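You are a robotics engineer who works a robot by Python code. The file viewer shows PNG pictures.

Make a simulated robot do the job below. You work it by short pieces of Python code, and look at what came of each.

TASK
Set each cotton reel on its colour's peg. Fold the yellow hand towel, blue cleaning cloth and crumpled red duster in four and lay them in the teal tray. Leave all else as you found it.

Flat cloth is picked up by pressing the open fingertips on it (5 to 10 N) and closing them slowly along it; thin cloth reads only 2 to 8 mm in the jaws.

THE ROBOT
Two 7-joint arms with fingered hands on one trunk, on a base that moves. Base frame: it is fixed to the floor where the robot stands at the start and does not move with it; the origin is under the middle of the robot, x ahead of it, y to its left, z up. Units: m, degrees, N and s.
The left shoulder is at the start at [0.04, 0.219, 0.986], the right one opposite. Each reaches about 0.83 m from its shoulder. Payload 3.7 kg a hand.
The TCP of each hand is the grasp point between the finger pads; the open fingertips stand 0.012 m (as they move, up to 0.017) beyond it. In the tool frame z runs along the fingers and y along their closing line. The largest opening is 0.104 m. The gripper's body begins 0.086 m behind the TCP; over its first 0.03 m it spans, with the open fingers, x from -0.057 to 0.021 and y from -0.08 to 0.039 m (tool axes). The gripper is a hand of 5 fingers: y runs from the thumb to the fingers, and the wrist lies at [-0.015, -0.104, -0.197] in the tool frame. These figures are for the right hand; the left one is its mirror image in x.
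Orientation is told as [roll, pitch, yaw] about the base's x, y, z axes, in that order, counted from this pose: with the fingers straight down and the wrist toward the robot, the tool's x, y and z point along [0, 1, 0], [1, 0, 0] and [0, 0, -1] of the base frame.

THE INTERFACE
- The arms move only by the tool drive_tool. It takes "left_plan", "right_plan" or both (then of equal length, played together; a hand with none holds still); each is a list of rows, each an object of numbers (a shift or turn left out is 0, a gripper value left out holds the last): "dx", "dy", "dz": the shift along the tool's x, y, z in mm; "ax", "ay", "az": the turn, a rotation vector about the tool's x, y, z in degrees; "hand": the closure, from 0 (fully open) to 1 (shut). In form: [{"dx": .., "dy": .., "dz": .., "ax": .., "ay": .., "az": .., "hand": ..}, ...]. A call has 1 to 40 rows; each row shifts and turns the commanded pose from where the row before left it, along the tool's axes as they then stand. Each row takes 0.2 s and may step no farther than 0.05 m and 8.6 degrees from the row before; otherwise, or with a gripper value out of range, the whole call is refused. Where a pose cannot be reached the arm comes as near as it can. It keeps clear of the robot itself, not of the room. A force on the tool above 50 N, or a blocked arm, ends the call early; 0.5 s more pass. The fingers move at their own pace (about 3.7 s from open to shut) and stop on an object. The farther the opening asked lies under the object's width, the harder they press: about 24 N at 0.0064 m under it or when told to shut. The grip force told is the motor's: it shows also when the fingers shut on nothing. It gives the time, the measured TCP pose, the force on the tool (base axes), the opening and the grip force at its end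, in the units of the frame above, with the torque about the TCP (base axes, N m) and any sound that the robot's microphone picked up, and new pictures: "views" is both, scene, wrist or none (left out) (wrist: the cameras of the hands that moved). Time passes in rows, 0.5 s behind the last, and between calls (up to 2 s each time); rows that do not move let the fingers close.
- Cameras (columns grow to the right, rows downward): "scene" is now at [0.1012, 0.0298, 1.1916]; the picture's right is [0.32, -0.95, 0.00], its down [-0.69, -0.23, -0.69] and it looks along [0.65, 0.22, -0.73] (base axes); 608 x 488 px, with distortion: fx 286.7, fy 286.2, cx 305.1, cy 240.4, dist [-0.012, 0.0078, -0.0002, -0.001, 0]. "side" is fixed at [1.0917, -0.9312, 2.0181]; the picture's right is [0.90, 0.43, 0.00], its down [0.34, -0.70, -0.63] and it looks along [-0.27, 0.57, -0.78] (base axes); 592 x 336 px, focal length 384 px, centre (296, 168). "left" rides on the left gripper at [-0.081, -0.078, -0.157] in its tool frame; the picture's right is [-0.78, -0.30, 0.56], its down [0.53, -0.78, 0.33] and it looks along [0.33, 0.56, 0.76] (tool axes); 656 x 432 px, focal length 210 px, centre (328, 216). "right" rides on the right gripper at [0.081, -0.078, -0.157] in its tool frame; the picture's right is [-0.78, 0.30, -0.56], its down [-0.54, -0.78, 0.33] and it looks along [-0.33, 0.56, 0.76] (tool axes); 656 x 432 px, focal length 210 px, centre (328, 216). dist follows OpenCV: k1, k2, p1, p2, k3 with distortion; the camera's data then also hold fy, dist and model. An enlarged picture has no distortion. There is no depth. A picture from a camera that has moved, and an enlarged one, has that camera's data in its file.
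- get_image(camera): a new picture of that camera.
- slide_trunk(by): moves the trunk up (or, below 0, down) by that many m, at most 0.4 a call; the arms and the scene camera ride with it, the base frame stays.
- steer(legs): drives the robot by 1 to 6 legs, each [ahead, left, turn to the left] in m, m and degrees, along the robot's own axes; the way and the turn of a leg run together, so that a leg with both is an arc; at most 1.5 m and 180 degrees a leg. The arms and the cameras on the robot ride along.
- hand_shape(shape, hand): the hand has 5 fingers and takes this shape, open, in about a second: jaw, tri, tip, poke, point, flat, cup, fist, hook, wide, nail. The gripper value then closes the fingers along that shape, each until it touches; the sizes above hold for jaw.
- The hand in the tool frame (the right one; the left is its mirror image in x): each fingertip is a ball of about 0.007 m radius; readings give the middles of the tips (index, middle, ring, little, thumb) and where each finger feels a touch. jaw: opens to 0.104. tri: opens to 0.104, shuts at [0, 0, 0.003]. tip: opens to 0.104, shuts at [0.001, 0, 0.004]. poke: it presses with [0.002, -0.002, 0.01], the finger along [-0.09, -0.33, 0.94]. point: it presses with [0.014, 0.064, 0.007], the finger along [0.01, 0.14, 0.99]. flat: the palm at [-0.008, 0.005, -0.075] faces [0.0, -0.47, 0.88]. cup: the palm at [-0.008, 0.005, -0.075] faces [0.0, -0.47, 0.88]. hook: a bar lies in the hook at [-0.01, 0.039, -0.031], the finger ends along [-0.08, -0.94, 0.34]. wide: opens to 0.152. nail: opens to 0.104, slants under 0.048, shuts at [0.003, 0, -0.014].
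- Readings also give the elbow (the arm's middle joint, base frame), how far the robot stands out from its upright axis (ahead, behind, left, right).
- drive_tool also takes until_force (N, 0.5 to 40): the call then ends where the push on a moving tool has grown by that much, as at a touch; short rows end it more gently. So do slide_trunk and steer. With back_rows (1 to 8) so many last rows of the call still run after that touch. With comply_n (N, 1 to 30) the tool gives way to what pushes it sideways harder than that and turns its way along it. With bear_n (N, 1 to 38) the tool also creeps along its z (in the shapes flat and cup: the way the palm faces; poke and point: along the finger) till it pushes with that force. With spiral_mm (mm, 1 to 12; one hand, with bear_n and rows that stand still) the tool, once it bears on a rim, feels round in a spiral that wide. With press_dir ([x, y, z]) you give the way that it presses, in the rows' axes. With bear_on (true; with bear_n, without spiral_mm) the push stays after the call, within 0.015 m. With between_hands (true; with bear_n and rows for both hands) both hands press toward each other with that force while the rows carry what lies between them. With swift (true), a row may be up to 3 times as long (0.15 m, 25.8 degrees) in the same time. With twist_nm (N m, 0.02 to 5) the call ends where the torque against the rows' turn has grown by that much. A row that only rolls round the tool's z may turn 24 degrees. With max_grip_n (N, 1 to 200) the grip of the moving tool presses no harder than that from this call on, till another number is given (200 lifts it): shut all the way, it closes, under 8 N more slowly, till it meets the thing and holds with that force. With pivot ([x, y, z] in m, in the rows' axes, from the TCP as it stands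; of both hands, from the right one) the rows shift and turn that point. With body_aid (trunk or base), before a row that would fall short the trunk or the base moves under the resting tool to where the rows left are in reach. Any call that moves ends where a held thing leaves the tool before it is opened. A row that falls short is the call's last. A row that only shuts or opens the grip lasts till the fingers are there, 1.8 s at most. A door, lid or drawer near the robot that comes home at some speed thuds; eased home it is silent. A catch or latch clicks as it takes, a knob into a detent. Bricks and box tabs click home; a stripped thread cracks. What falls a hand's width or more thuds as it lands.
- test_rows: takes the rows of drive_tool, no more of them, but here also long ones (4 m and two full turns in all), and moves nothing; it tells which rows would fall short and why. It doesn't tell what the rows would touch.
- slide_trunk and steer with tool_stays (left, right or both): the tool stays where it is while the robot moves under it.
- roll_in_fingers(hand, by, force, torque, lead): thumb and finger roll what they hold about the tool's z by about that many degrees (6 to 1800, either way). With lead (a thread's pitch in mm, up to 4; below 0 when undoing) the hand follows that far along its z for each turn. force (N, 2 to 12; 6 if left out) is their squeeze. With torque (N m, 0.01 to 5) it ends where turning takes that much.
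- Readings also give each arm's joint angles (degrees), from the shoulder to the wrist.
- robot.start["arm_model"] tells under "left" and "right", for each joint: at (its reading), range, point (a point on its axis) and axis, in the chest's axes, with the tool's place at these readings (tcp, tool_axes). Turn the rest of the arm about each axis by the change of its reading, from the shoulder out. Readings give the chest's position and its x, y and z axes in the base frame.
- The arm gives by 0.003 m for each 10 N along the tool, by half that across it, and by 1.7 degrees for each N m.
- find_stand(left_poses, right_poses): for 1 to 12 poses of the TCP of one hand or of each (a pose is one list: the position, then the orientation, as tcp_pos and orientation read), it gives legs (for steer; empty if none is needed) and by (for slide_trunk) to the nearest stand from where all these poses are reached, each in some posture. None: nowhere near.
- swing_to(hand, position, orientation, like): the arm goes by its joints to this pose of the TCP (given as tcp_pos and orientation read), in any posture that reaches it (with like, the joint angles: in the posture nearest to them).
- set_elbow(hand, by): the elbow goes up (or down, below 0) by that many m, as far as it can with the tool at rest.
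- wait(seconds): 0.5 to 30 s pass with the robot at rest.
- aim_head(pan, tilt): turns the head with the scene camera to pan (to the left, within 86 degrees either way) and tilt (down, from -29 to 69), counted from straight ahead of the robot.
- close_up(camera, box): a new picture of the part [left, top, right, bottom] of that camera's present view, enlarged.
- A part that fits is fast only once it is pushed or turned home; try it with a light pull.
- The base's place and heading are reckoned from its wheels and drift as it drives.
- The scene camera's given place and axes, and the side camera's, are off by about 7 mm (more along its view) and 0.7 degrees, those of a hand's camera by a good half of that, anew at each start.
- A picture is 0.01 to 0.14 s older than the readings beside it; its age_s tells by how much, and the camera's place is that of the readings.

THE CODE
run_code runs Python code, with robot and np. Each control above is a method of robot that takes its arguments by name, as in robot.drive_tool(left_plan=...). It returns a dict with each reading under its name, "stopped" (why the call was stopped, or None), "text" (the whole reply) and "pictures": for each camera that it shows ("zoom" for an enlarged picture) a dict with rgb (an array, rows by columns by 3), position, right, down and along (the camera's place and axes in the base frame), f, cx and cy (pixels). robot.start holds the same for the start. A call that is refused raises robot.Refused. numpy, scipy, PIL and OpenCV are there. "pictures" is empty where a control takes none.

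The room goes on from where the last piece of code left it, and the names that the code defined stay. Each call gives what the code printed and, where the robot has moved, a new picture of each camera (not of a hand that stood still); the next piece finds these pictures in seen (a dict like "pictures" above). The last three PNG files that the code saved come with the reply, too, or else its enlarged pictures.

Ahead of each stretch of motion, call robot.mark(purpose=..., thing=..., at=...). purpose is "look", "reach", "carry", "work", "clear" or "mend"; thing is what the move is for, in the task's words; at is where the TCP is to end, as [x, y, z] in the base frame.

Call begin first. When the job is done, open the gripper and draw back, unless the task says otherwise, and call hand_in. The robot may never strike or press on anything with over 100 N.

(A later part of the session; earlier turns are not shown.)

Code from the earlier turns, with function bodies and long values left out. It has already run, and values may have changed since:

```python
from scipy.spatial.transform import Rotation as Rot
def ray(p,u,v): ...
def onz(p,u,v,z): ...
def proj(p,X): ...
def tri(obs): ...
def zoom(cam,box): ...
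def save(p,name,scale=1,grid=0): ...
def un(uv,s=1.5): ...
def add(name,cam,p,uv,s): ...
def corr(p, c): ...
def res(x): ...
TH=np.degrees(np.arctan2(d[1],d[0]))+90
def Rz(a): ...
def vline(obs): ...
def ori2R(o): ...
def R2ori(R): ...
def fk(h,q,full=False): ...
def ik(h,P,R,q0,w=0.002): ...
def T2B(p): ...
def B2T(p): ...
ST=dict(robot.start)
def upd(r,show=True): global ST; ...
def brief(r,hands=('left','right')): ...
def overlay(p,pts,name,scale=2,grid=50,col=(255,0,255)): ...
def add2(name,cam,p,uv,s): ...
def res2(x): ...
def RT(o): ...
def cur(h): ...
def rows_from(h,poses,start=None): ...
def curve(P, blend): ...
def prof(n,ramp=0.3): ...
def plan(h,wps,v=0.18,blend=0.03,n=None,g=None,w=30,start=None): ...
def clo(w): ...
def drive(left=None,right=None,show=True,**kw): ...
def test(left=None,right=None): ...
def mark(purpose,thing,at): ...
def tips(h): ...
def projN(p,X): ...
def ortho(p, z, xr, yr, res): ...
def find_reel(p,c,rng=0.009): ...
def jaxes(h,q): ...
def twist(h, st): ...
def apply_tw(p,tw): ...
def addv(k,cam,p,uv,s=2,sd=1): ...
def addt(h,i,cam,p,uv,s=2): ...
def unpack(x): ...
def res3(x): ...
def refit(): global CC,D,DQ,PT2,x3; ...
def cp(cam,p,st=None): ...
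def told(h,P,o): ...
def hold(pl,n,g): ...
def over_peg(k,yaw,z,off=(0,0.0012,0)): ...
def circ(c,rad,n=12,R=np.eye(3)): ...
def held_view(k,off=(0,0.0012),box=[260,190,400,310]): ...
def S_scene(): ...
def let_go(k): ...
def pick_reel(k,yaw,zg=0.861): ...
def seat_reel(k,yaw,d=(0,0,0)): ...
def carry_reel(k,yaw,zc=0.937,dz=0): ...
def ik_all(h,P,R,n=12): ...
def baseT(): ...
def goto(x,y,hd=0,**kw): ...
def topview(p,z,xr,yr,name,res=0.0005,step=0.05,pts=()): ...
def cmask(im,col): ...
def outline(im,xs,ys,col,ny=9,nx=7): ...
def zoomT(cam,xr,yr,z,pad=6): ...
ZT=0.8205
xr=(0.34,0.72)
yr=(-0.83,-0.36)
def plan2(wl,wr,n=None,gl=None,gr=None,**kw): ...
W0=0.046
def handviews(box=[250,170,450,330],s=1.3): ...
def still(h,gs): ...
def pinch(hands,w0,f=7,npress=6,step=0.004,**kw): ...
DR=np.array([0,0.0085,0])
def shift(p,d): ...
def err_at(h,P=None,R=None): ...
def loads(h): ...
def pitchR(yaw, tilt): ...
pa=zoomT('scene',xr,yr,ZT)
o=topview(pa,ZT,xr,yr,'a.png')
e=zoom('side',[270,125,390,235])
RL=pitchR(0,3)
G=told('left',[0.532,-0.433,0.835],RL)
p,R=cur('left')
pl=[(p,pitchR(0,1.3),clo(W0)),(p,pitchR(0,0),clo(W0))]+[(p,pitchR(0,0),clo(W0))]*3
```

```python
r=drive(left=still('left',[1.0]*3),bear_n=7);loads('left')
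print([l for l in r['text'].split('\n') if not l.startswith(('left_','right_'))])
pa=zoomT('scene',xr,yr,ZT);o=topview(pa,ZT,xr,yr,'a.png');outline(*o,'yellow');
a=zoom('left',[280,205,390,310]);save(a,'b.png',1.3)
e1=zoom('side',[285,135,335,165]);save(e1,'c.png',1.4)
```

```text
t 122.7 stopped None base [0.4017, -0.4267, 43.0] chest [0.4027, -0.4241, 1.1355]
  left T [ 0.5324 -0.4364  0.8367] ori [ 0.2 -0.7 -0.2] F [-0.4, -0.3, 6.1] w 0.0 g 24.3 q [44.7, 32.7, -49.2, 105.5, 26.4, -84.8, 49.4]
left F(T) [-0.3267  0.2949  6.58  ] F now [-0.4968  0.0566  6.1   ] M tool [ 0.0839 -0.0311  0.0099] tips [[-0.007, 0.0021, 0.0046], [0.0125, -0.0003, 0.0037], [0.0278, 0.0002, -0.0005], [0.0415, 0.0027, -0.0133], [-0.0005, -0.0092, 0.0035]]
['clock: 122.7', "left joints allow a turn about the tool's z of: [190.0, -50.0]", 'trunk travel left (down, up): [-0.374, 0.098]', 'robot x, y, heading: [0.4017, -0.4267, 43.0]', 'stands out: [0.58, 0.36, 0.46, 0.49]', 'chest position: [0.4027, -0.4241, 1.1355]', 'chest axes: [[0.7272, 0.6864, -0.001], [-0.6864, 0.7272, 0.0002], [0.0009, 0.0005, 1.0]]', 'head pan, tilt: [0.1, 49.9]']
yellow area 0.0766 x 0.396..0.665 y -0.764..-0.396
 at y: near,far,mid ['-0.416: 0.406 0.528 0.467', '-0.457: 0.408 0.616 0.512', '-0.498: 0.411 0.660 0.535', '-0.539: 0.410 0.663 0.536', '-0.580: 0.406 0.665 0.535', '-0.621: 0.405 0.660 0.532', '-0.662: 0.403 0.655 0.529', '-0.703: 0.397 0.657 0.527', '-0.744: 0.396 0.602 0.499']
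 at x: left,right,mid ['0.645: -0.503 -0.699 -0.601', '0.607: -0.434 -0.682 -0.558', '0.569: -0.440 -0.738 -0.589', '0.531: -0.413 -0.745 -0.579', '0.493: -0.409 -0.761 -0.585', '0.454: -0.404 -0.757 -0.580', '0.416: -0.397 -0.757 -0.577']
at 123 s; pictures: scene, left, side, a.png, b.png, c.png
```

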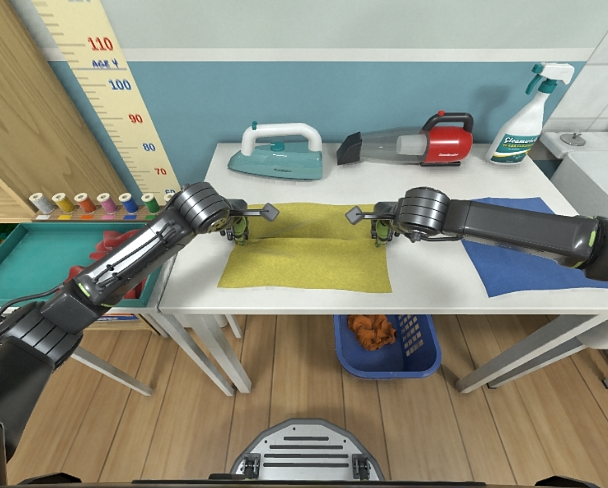

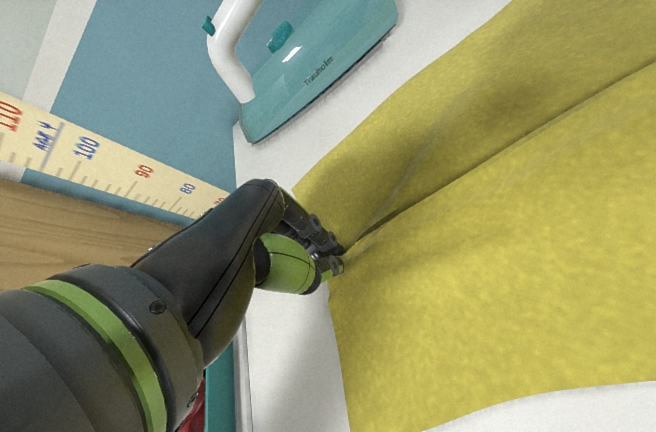

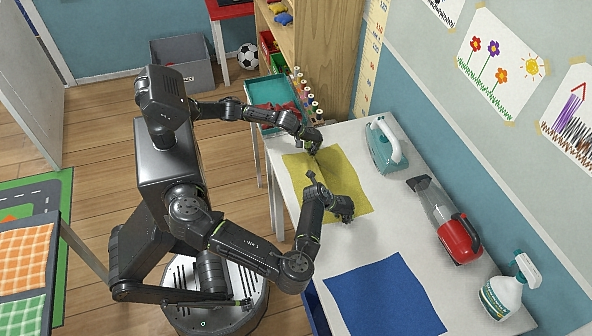

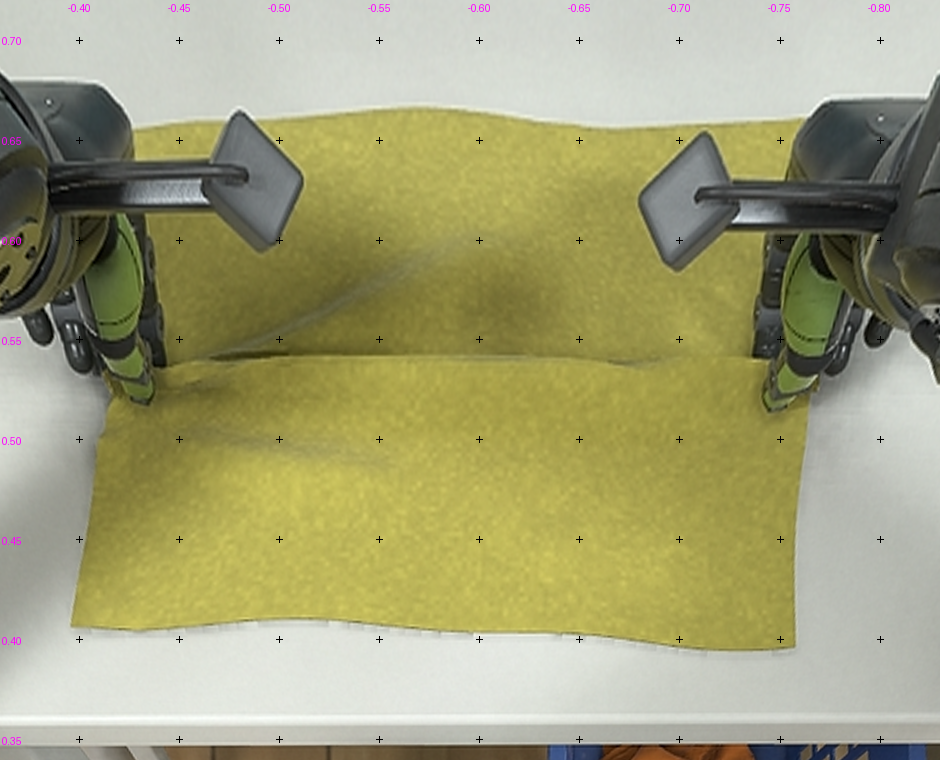

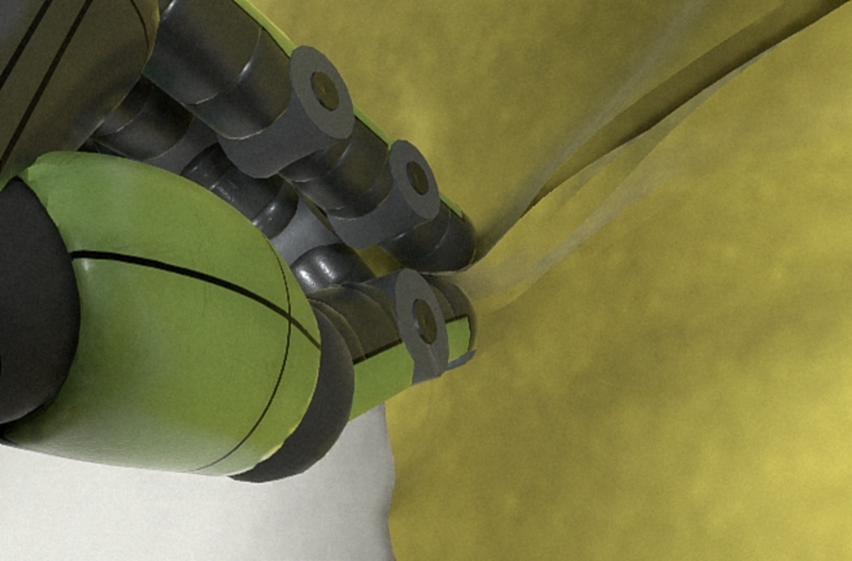

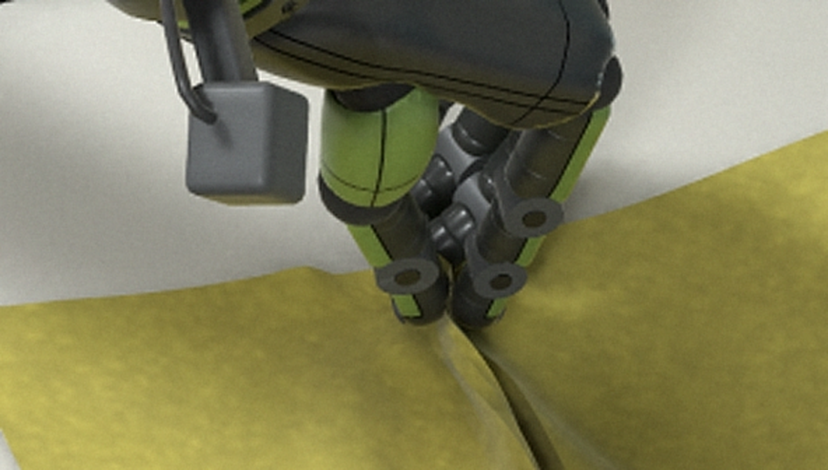

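```python
mark('work','yellow hand towel',[0.53,-0.745,0.885])
r=drive(right=still('right',[1.0]*2),bear_n=6);loads('right')
pL,_=cur('left');pR,_=cur('right')
L,R_=plan2([([0.529,pL[1]-0.001,0.889],0)],[([0.529,pR[1]+0.001,0.885],0)],v=0.06,gl=1.0,gr=1.0)
r=drive(L,R_)
handviews([270,190,420,330],1.1)
e=zoom('side',[270,125,390,235]);save(e,'c.png',1.6)
```

```text
t 124.0 stopped None base [0.4017, -0.4267, 43.0] chest [0.4025, -0.4245, 1.1355]
  right T [ 0.528  -0.7448  0.8311] ori [ 0.2 -0.6  0.2] F [-0.2, -0.9, 6.3] w 0.0036 g 24.1 q [76.2, 44.1, -92.6, 106.4, -139.5, 66.7, -106.2]
right F(T) [-0.6119 -0.6187  6.14  ] F now [-0.7634 -0.5169  6.3   ] M tool [-0.0432 -0.0276  0.0296] tips [[0.006, 0.009, 0.0024], [-0.0107, 0.0065, 0.0016], [-0.0271, 0.0036, 0.001], [-0.0434, 0.0064, -0.0121], [0.0004, -0.0023, 0.0005]]
t 126.2 stopped None base [0.4017, -0.4267, 43.0] chest [0.4037, -0.4232, 1.1353]
  left T [ 0.5292 -0.4375  0.885 ] ori [ 0.3  0.4 -0.2] F [0.0, 0.0, -0.1] w 0.0 g 24.3 q [49.6, 32.0, -46.6, 108.1, 31.1, -92.7, 48.4]
  right T [ 0.5291 -0.7435  0.8818] ori [0.1 0.1 0.2] F [-0.1, 0.8, -0.2] w 0.0033 g 24.8 q [81.6, 44.8, -89.8, 108.6, -132.1, 71.6, -109.4]
at 127 s; pictures: scene, right, left, side, a.png, b.png, c.png
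```

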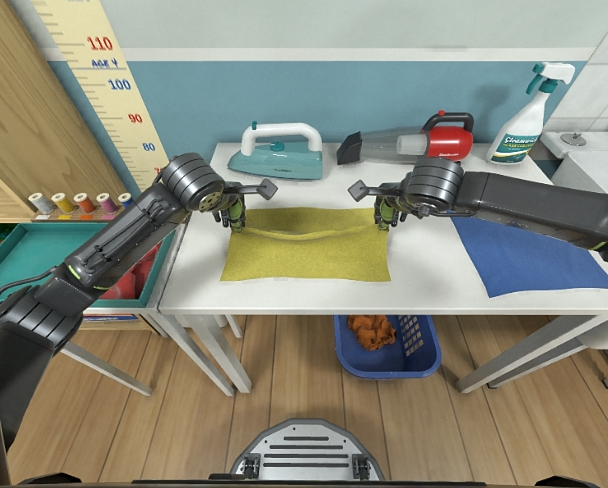

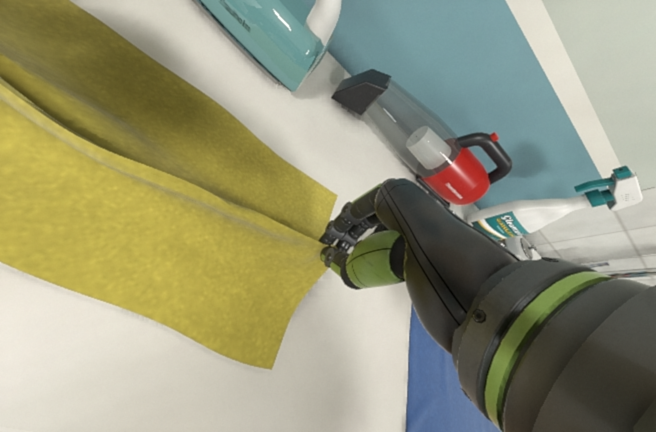

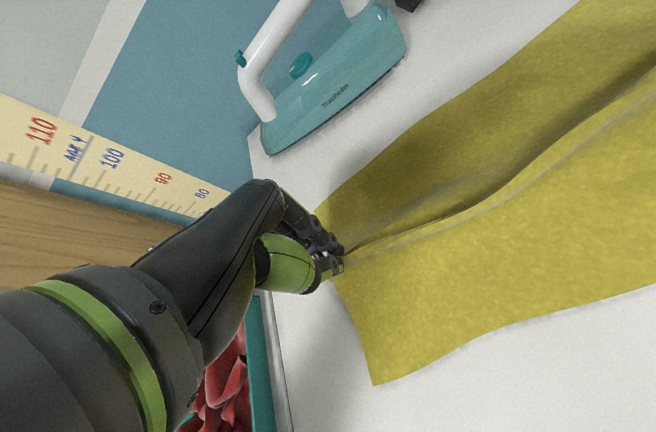

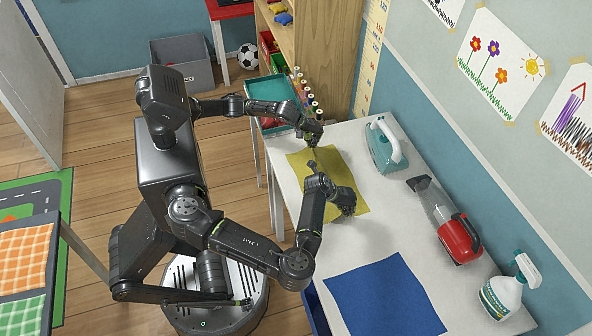

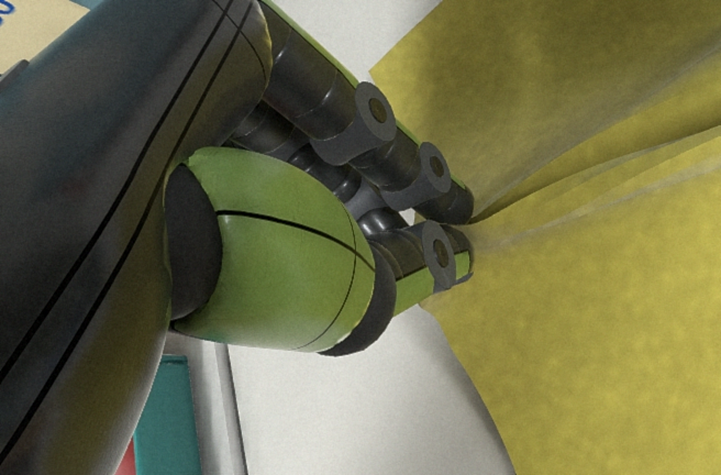

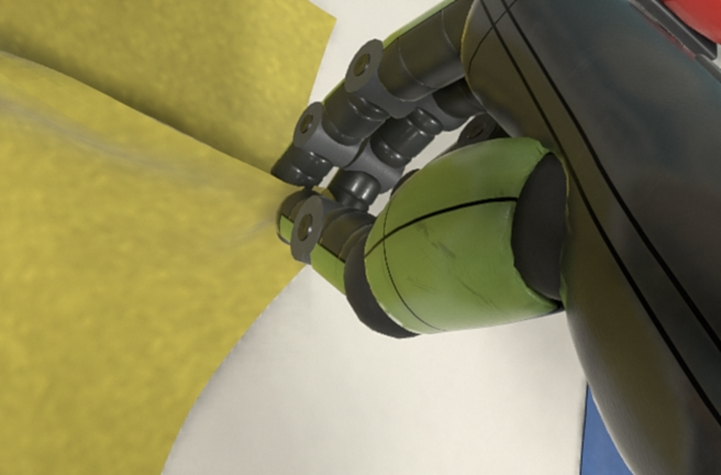

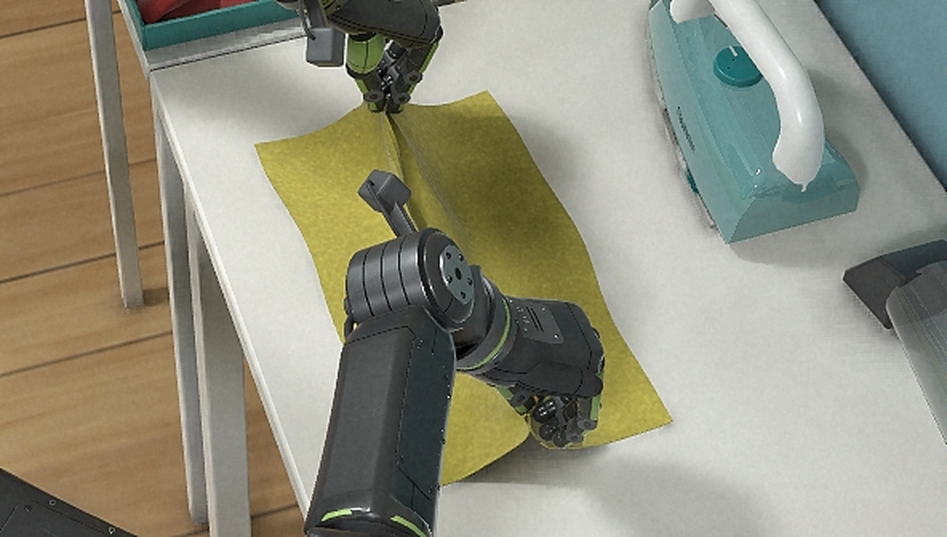

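```python
mark('work','yellow hand towel',[0.60,-0.746,0.84])
L,R_=plan2([([0.51,-0.435,0.96],0),([0.44,-0.434,0.994],0)],[([0.51,-0.746,0.957],0),([0.44,-0.747,0.991],0)],v=0.1,gl=1.0,gr=1.0,blend=0.05)
test(L,R_)
r=drive(L,R_)
e=zoom('side',[250,110,390,235]);save(e,'c.png',1.6)
a=zoom('scene',[190,170,430,330]);save(a,'a.png',1.6)
```

```text
every row is in reach
left fingertips at the last pose, as now bent (base frame): [[0.625, -0.016, 0.99], [0.609, -0.005, 0.991], [0.598, 0.006, 0.994], [0.59, 0.018, 1.007], [0.612, -0.02, 0.99]]
right fingertips at the last pose, as now bent (base frame): [[0.835, -0.23, 0.987], [0.845, -0.244, 0.989], [0.853, -0.258, 0.99], [0.867, -0.267, 1.003], [0.83, -0.241, 0.99]]
t 129.6 stopped None base [0.4017, -0.4267, 43.0] chest [0.4032, -0.4235, 1.136]
  left T [ 0.4394 -0.4345  0.9937] ori [-0.   0.2  0.1] F [0.0, 0.0, -0.1] w 0.0 g 24.2 q [66.3, 40.6, -50.0, 128.2, 51.3, -108.5, 65.0]
  right T [ 0.4394 -0.7466  0.9913] ori [-0.5  0.1 -0.2] F [0.0, 0.4, 0.1] w 0.0033 g 25.1 q [93.5, 51.4, -82.2, 128.7, -117.9, 88.7, -103.9]
at 130 s; pictures: scene, right, left, side, c.png, a.png
```

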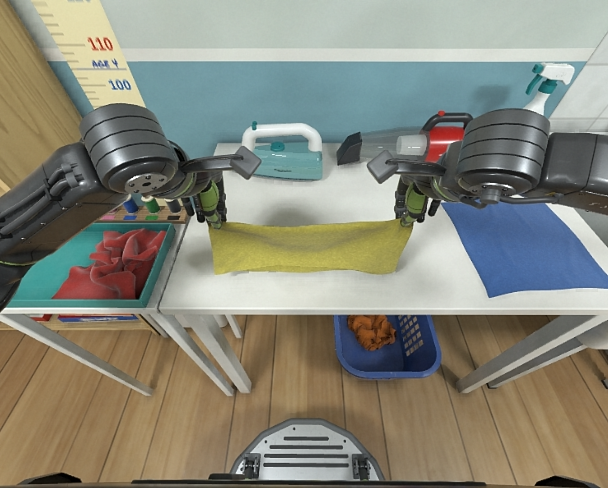

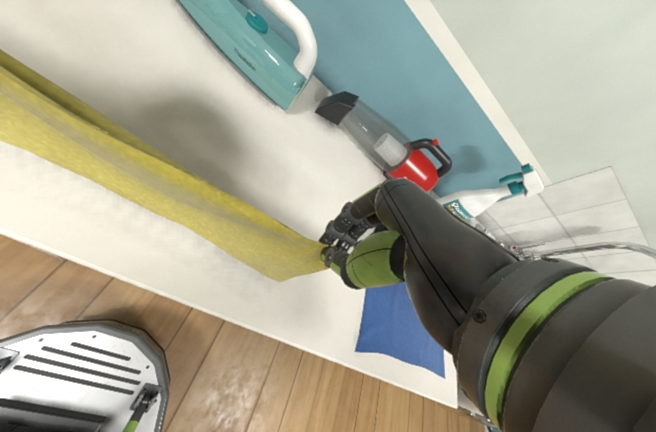

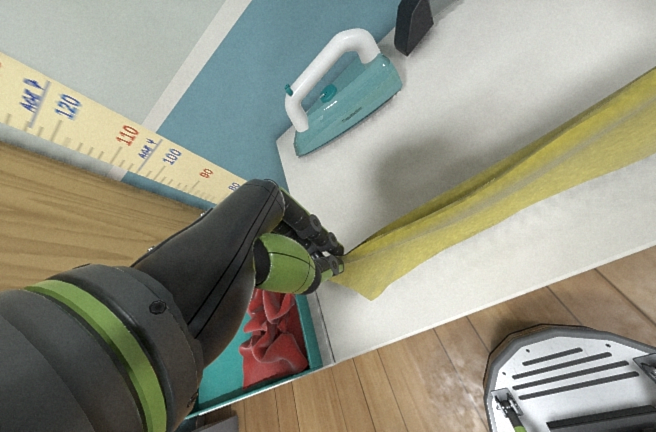

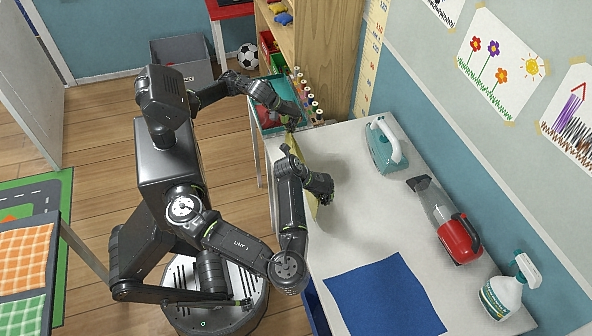

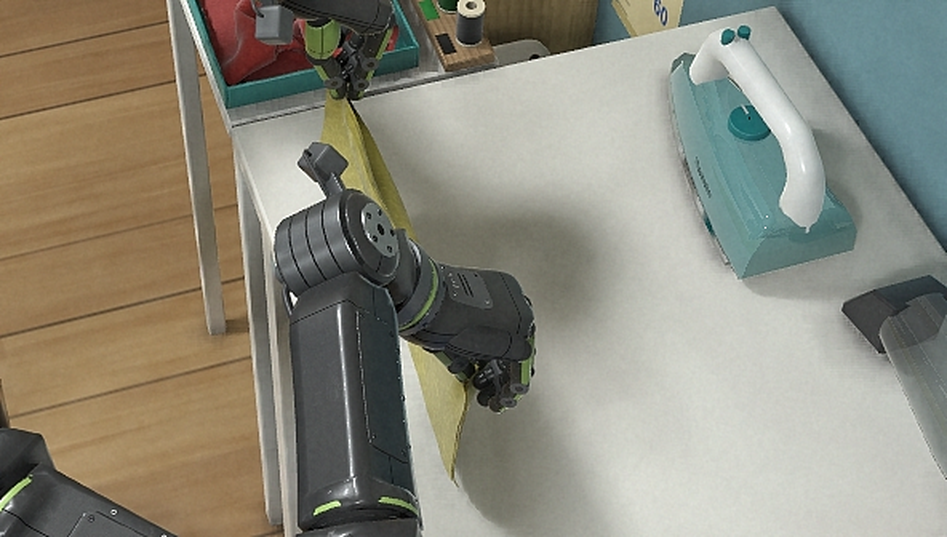

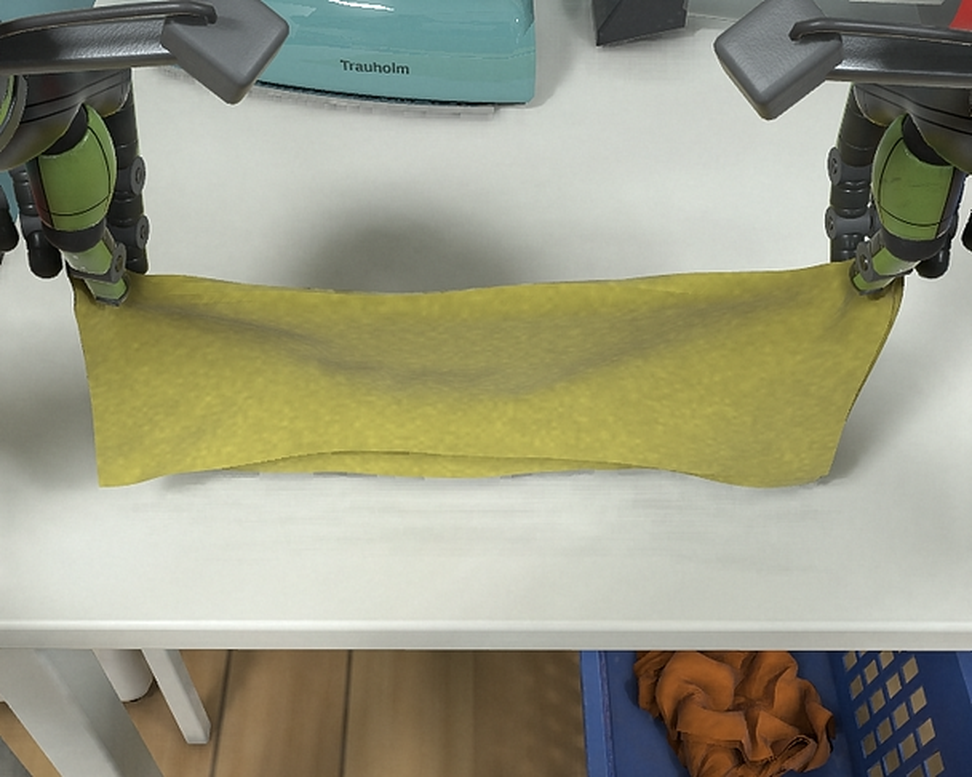

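```python
A=cp('scene',a);lf=cp('left',seen['left']);rt=cp('right',seen['right']);sd=shift(cp('side',e),DR)
print('BL',[B2T(tri([(A,*un((100,487),1.6)),(lf,371,301)])[0]),tri([(A,*un((100,487),1.6)),(lf,371,301)])[1]])
print('BR',B2T(tri([(A,*un((829,477),1.6)),(rt,279,281)])[0]),B2T(tri([(A,*un((829,477),1.6)),(sd,*un((455,483),1.6))])[0]))
def onx(p,u,v,x):
    o,d=ray(p,u,v);o=B2T(o);d=B2T(d);return o+d*(x-o[0])/d[0]
for x in (0.43,0.44,0.45,0.46): print(x,onx(A,*un((420,477),1.6),x),onx(A,*un((400,452),1.6),x),onx(A,*un((400,292),1.6),x))
b=zoom('left',[320,40,656,330]);save(b,'a.png',1.5)
c=zoom('right',[0,30,350,310]);save(c,'b.png',1.5)
```

```text
BL [array([ 0.4142, -0.3991,  0.8594]), [0.0003084196738658072, 0.00030841967386597175]]
BR [ 0.4287 -0.7619  0.8486] [ 0.4298 -0.7615  0.8502]
0.43 [ 0.43   -0.5557  0.8453] [ 0.43   -0.5466  0.8675] [ 0.43   -0.5519  0.9841]
0.44 [ 0.44   -0.5549  0.8302] [ 0.44   -0.5455  0.8531] [ 0.44   -0.5509  0.9732]
0.45 [ 0.45   -0.5541  0.8151] [ 0.45   -0.5444  0.8387] [ 0.45   -0.55    0.9624]
0.46 [ 0.46   -0.5533  0.8   ] [ 0.46   -0.5433  0.8242] [ 0.46   -0.5491  0.9515]
at 131 s; pictures: a.png, b.png
```

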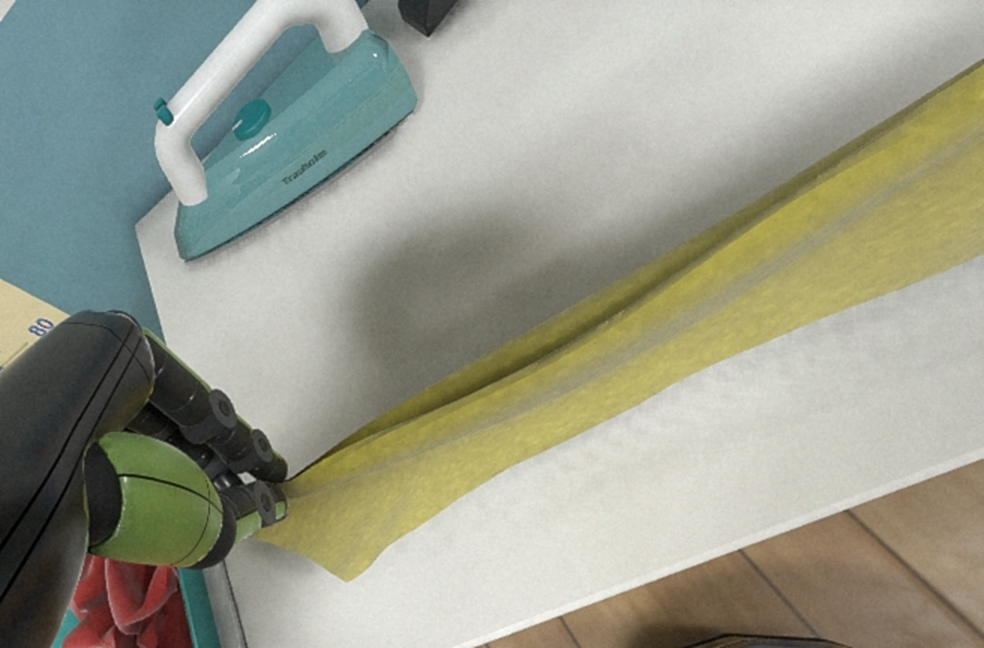

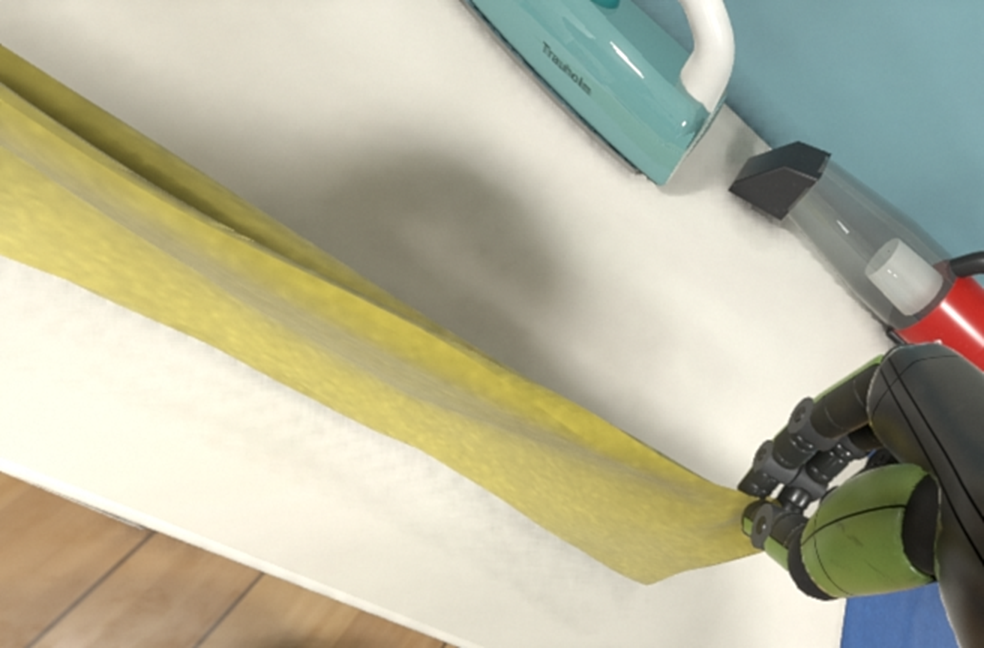

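```python
yl,yrr=-0.4335,-0.7475
pathxz=[(0.468,0.965),(0.592,0.853),(0.610,0.841)]
L,R_=plan2([([x,yl,z+0.0043],0) for x,z in pathxz],[([x,yrr,z+0.001],0) for x,z in pathxz],v=0.1,gl=1.0,gr=1.0,blend=0.03)
test(L,R_)
r=drive(L,R_)
pa=zoomT('scene',xr,yr,ZT);o=topview(pa,ZT+0.003,xr,yr,'a.png');outline(*o,'yellow');
e=zoom('side',[270,125,400,235]);save(e,'c.png',1.6)
```

```text
every row is in reach
left fingertips at the last pose, as now bent (base frame): [[0.749, 0.102, 0.842], [0.733, 0.113, 0.843], [0.722, 0.124, 0.846], [0.715, 0.136, 0.859], [0.736, 0.098, 0.842]]
right fingertips at the last pose, as now bent (base frame): [[0.959, -0.113, 0.839], [0.969, -0.127, 0.839], [0.978, -0.14, 0.84], [0.991, -0.15, 0.853], [0.954, -0.124, 0.841]]
t 135.1 stopped None base [0.4017, -0.4267, 43.0] chest [0.4041, -0.4225, 1.1368]
  left T [ 0.6115 -0.4334  0.846 ] ori [-0.4 -0.1  0.2] F [1.2, -1.4, 0.2] w 0.0 g 23.8 q [60.4, 30.6, -61.4, 85.5, 36.5, -73.4, 48.6]
  right T [ 0.6103 -0.7464  0.8415] ori [ 0.3  0.  -0.2] F [-1.3, 1.5, 0.1] w 0.0033 g 23.9 q [78.0, 35.8, -89.7, 85.8, -131.4, 61.0, -118.7]
yellow area 0.0531 x 0.473..0.633 y -0.768..-0.399
 at y: near,far,mid ['-0.419: 0.487 0.606 0.547', '-0.460: 0.482 0.628 0.555', '-0.501: 0.480 0.632 0.556', '-0.542: 0.475 0.632 0.554', '-0.583: 0.474 0.632 0.553', '-0.624: 0.479 0.631 0.555', '-0.665: 0.482 0.631 0.557', '-0.706: 0.479 0.630 0.554', '-0.747: 0.478 0.632 0.555']
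 at x: left,right,mid ['0.613: -0.409 -0.768 -0.588', '0.593: -0.410 -0.764 -0.587', '0.573: -0.408 -0.762 -0.585', '0.553: -0.407 -0.760 -0.583', '0.534: -0.405 -0.758 -0.581', '0.514: -0.402 -0.758 -0.580', '0.494: -0.399 -0.759 -0.579']
at 135 s; pictures: scene, right, left, side, a.png, c.png
```

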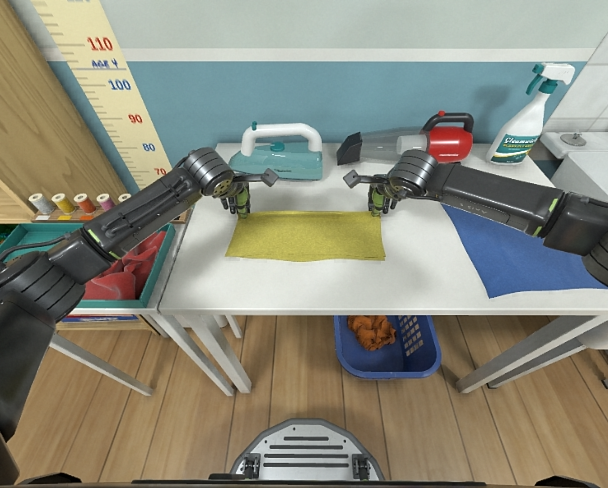

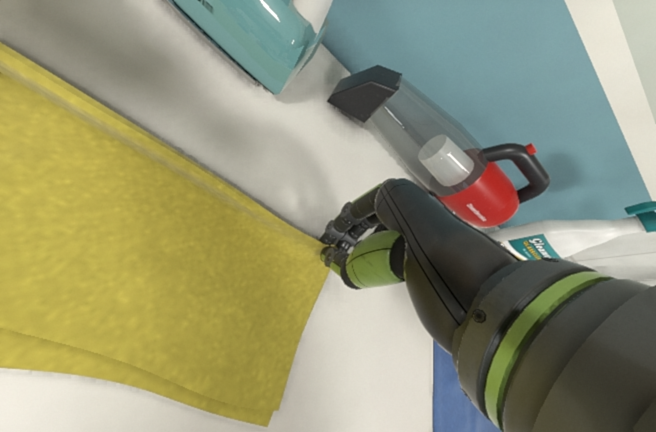

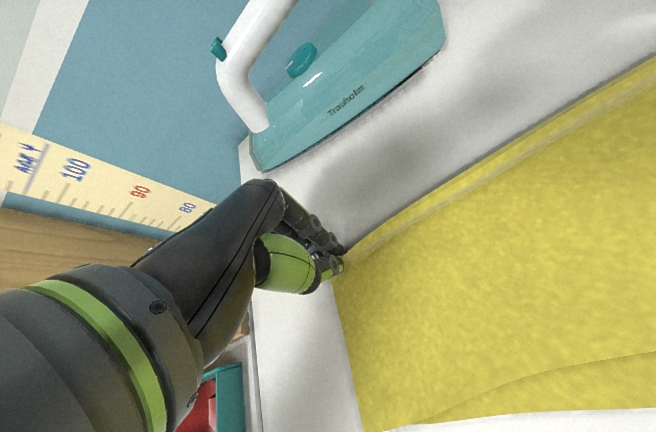

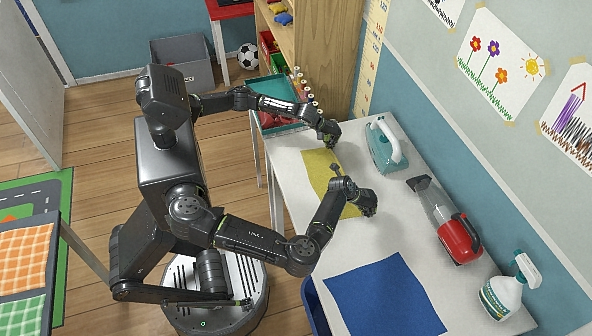

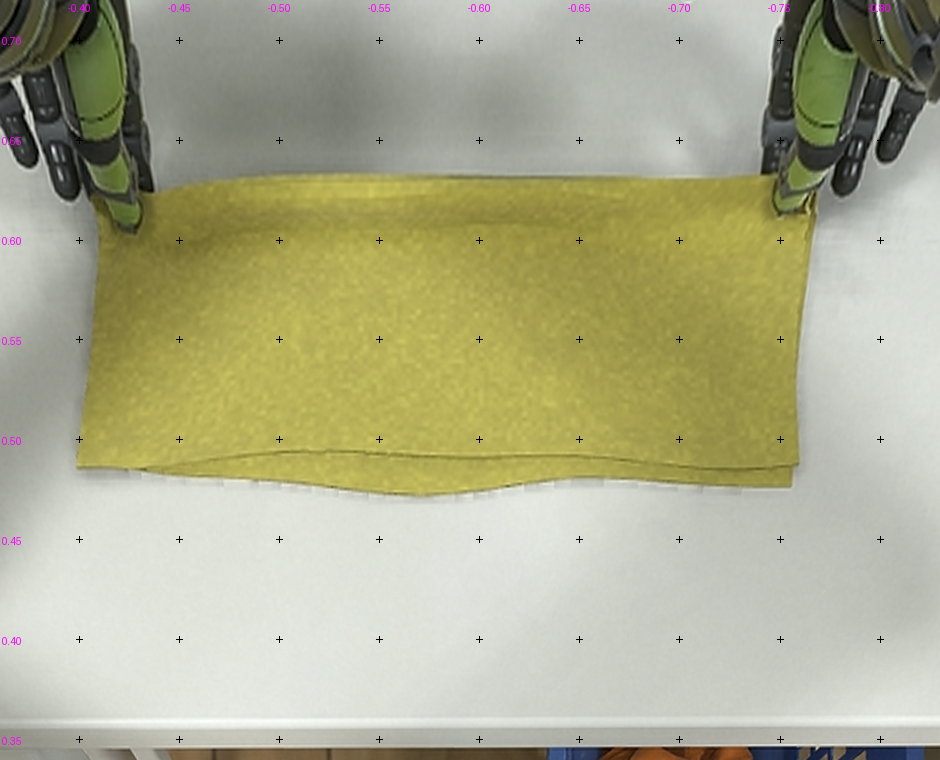

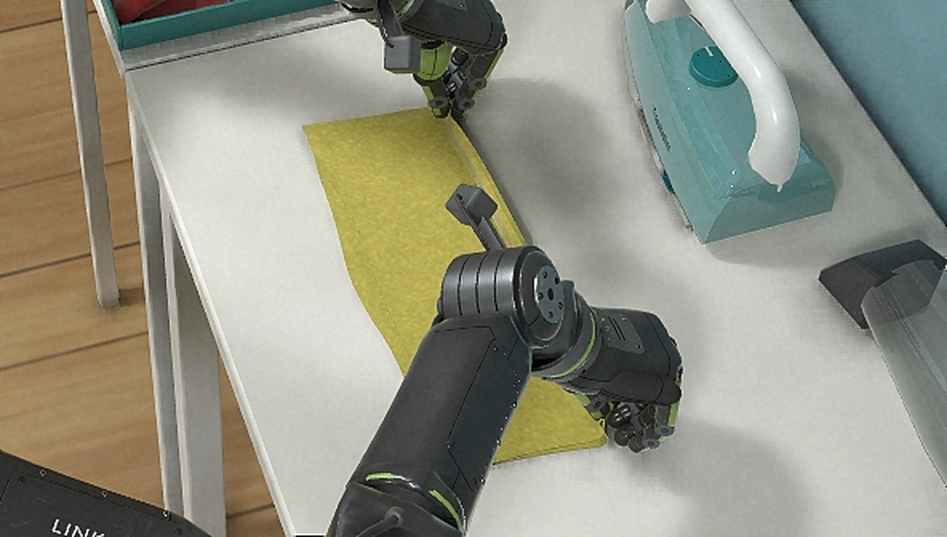

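```python
def release_rows(h,dirv,w=0.046,up=0.06,fwd=0.022,inward=(0,0,0)):
    p,R=cur(h);d=np.array(dirv,float);g=clo(w);iw=np.array(inward,float)
    seq=[(0.0015,0.0),(0.004,0.0),(0.007,0.0005),(0.010,0.001),(0.013,0.002),(0.016,0.004),(0.019,0.009),(0.022,0.02),(0.022,0.036),(0.022,0.05),(0.022,0.058),(0.022,0.06)]
    return [(p+d*a*fwd/0.022+iw*min(1,(i+1)/2)+[0,0,b*up/0.06],R,g) for i,(a,b) in enumerate(seq)]
mark('clear','yellow hand towel',cur('right')[0]+[0.022,0,0.06])
r=drive(release_rows('left',[1,0,0],inward=(0,-0.001,0)),release_rows('right',[1,0,0],inward=(0,0.001,0)))
pa=zoomT('scene',xr,yr,ZT);o=topview(pa,ZT+0.003,xr,yr,'a.png');outline(*o,'yellow');
e=zoom('side',[280,130,400,235]);save(e,'c.png',1.6)
```

```text
t 138.6 stopped None base [0.4017, -0.4267, 43.0] chest [0.4042, -0.4224, 1.1368]
  left T [ 0.6329 -0.4352  0.9054] ori [-0.4 -0.1  0.2] F [-0.3, 0.0, 0.0] w 0.0455 g 0.2 q [66.9, 27.9, -58.7, 81.6, 40.5, -78.2, 44.2]
  right T [ 0.6324 -0.7455  0.9016] ori [ 0.2  0.  -0.2] F [-0.1, 0.1, -0.1] w 0.0465 g 0.2 q [84.0, 33.9, -87.2, 81.8, -124.4, 64.8, -124.9]
yellow area 0.0559 x 0.476..0.644 y -0.767..-0.398
 at y: near,far,mid ['-0.418: 0.491 0.642 0.566', '-0.459: 0.486 0.644 0.565', '-0.500: 0.484 0.643 0.563', '-0.541: 0.478 0.640 0.559', '-0.582: 0.477 0.638 0.557', '-0.623: 0.482 0.636 0.559', '-0.665: 0.484 0.636 0.560', '-0.706: 0.481 0.635 0.558', '-0.747: 0.480 0.638 0.559']
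 at x: left,right,mid ['0.624: -0.404 -0.766 -0.585', '0.603: -0.407 -0.763 -0.585', '0.581: -0.407 -0.761 -0.584', '0.560: -0.406 -0.758 -0.582', '0.539: -0.404 -0.756 -0.580', '0.517: -0.400 -0.756 -0.578', '0.496: -0.398 -0.757 -0.577']
at 139 s; pictures: scene, right, left, side, a.png, c.png
```

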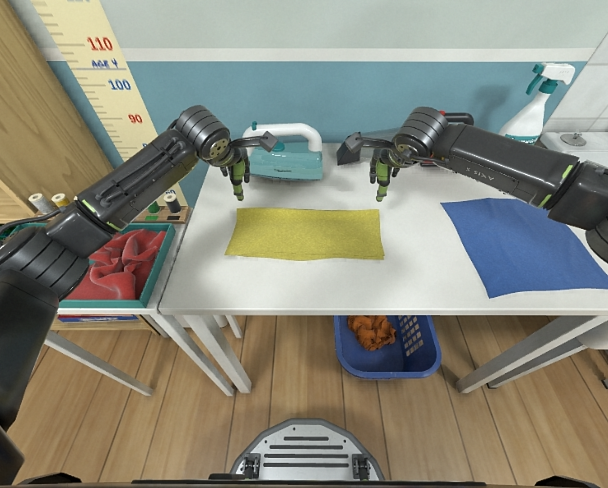

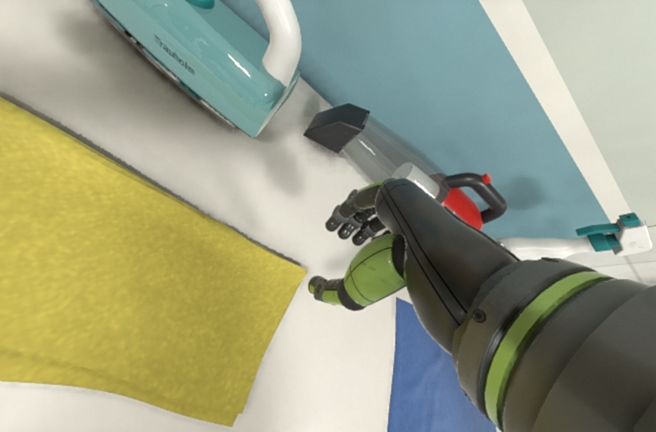

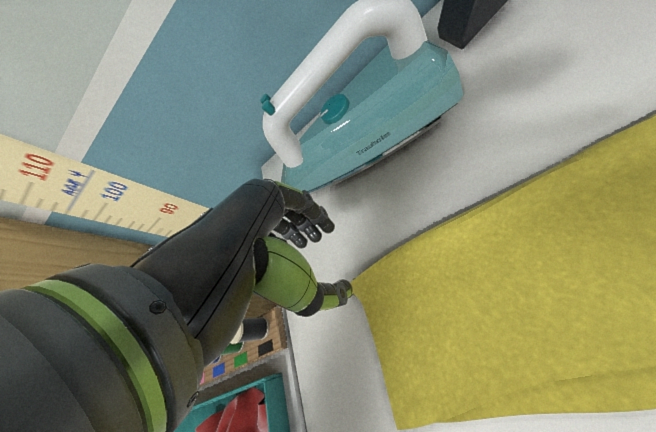

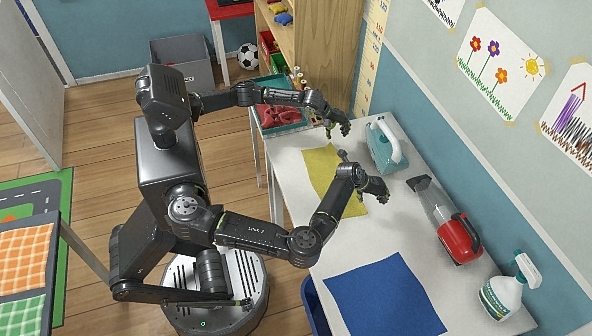

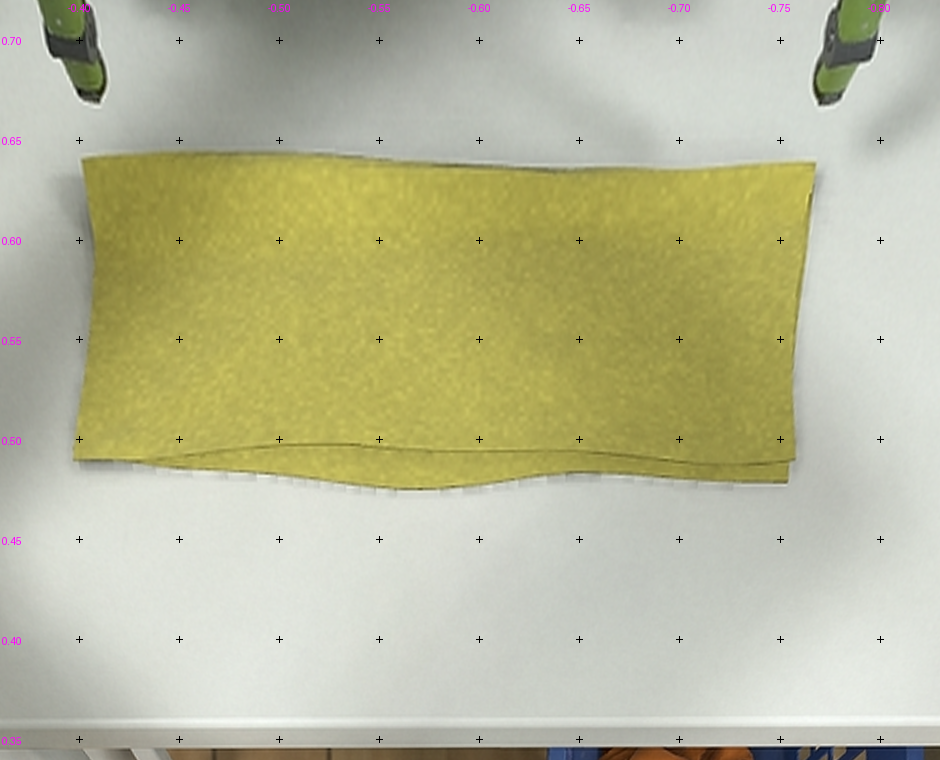

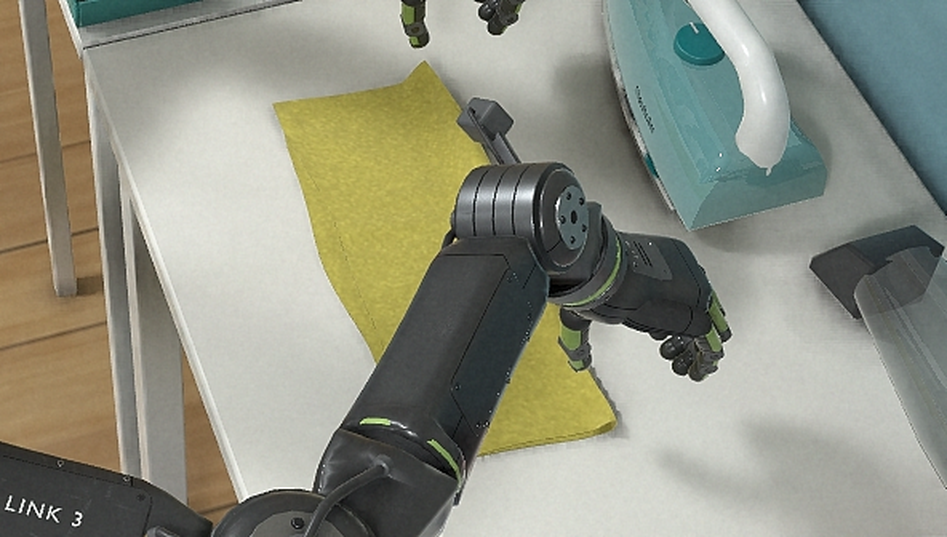

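```python
def ikT(h,P,R,q0,base=None):
    A=np.array(ST['chest axes']).T;c=np.array(ST['chest position'])
    if base is not None: c=c+T2B([base[0],base[1],0])
    q,e,m,el=ik(h,A.T@(T2B(P)-c),A.T@Rz(TH)@RT(R),np.array(q0,float));return q,e,m,B2T(A@el+c)
def fkT(h,q):
    A=np.array(ST['chest axes']).T;c=np.array(ST['chest position']);p,R,pts=fk(h,q,True)
    return B2T(A@p+c),Rz(-TH)@A@R,[B2T(A@x+c) for x in pts]
qL=ST['left_joint angles'];qR=ST['right_joint angles'];qF=[57,23,-62,89,80,-71,-37]
for h,P,yaw,q0,b in [('left',(0.612,-0.585,0.835),-90,qL,None),('left',(0.612,-0.585,1.03),-90,qL,None),('right',(0.51,-0.578,0.83),90,qF,None),('right',(0.51,-0.578,1.03),90,qF,None),('right',(0.41,-0.578,1.05),90,qF,None),('left',(0.515,-0.578,1.05),-90,qL,None),
   ('right',(0.41,0.05,0.86),90,qF,(0,0.42)),('left',(0.515,0.05,0.86),-90,qL,(0,0.42)),('right',(0.41,-0.12,1.03),90,qF,(0,0.42)),('left',(0.515,-0.12,1.03),-90,qL,(0,0.42))]:
    q,e,m,el=ikT(h,P,yaw,q0,b);print(h,P,np.round(q),round(e,4),round(m),np.round(el,2))
for tgt,yaw in [((0.52,-0.64,0.92),80),((0.56,-0.70,0.93),45),((0.52,-0.60,0.90),90)]:
    q1=ikT('right',tgt,yaw,qF)[0];print(tgt,np.round(q1))
    for s in np.linspace(0,1,7):
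        p,R,pts=fkT('right',np.array(qR)*(1-s)+q1*s);print('   ',np.round(p,3),'wrist',np.round(pts[6],2),'cam',np.round(p+R@[0.081,-0.078,-0.157],2))
```

```text
left (0.612, -0.585, 0.835) [ 73.  -0. -57.  26.  88. -75. -73.] 0.0 23 [ 0.35 -0.39  1.05]
left (0.612, -0.585, 1.03) [ 92.   1. -61.  29.  98. -88. -61.] 0.0 24 [ 0.36 -0.38  1.16]
right (0.51, -0.578, 0.83) [ 64.  19. -68.  75.  88. -67. -44.] 0.0 42 [ 0.32 -0.89  1.01]
right (0.51, -0.578, 1.03) [ 88.  20. -69.  76. 104. -78. -34.] 0.0 37 [ 0.35 -0.9   1.13]
right (0.41, -0.578, 1.05) [ 90.  28. -69. 102. 104. -75. -15.] 0.0 40 [ 0.33 -0.94  1.14]
left (0.515, -0.578, 1.05) [ 89.  21. -66.  75. 104. -82. -35.] 0.0 33 [ 0.35 -0.27  1.14]
right (0.41, 0.05, 0.86) [ 71.  -6. -81.  74.  78. -59. -15.] 0.0 17 [ 0.34 -0.34  1.04]
left (0.515, 0.05, 0.86) [ 62.  45. -58.  77. 102. -80. -66.] 0.0 35 [0.26 0.26 1.04]
right (0.41, -0.12, 1.03) [ 88.  23. -71. 100. 100. -72. -13.] 0.0 43 [ 0.34 -0.49  1.13]
left (0.515, -0.12, 1.03) [ 86.  27. -65.  78. 105. -82. -38.] 0.0 33 [0.34 0.18 1.12]
(0.52, -0.64, 0.92) [ 73.  31. -67.  85.  92. -70. -32.]
    [ 0.633 -0.746  0.903] wrist [ 0.56 -0.76  1.06] cam [ 0.55 -0.67  1.06]
    [ 0.591 -0.592  0.966] wrist [ 0.55 -0.72  1.07] cam [ 0.57 -0.67  1.14]
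    [ 0.61  -0.546  1.101] wrist [ 0.55 -0.7   1.1 ] cam [ 0.61 -0.73  1.17]
    [ 0.684 -0.605  1.163] wrist [ 0.56 -0.71  1.11] cam [ 0.62 -0.78  1.11]
    [ 0.731 -0.676  1.092] wrist [ 0.57 -0.72  1.11] cam [ 0.58 -0.77  1.02]
    [ 0.673 -0.681  0.967] wrist [ 0.56 -0.72  1.08] cam [ 0.49 -0.73  1.01]
    [ 0.52 -0.64  0.92] wrist [ 0.52 -0.71  1.07] cam [ 0.43 -0.7   1.08]
(0.56, -0.7, 0.93) [ 73.  38. -66.  92.  74. -66.   4.]
    [ 0.633 -0.746  0.903] wrist [ 0.56 -0.76  1.06] cam [ 0.55 -0.67  1.06]
    [ 0.596 -0.604  0.965] wrist [ 0.55 -0.73  1.07] cam [ 0.57 -0.68  1.14]
    [ 0.61  -0.563  1.094] wrist [ 0.54 -0.72  1.1 ] cam [ 0.61 -0.74  1.16]
    [ 0.673 -0.623  1.165] wrist [ 0.55 -0.73  1.12] cam [ 0.62 -0.79  1.1 ]
    [ 0.72  -0.704  1.115] wrist [ 0.56 -0.75  1.12] cam [ 0.57 -0.78  1.03]
    [ 0.684 -0.729  1.001] wrist [ 0.55 -0.76  1.1 ] cam [ 0.49 -0.73  1.03]
    [ 0.56 -0.7   0.93] wrist [ 0.52 -0.76  1.08] cam [ 0.45 -0.7   1.09]
(0.52, -0.6, 0.9) [ 72.  23. -68.  77.  95. -72. -43.]
    [ 0.633 -0.746  0.903] wrist [ 0.56 -0.76  1.06] cam [ 0.55 -0.67  1.06]
    [ 0.594 -0.586  0.963] wrist [ 0.55 -0.72  1.06] cam [ 0.57 -0.66  1.14]
    [ 0.616 -0.533  1.095] wrist [ 0.56 -0.69  1.09] cam [ 0.61 -0.71  1.16]
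    [ 0.696 -0.587  1.152] wrist [ 0.57 -0.69  1.1 ] cam [ 0.63 -0.76  1.1 ]
    [ 0.744 -0.651  1.072] wrist [ 0.58 -0.69  1.09] cam [ 0.59 -0.75  1.02]
    [ 0.68  -0.648  0.942] wrist [ 0.57 -0.69  1.06] cam [ 0.5  -0.71  1.  ]
    [ 0.52 -0.6   0.9 ] wrist [ 0.53 -0.67  1.05] cam [ 0.44 -0.68  1.06]
at 139 s; pictures: none, as the robot has not moved
```

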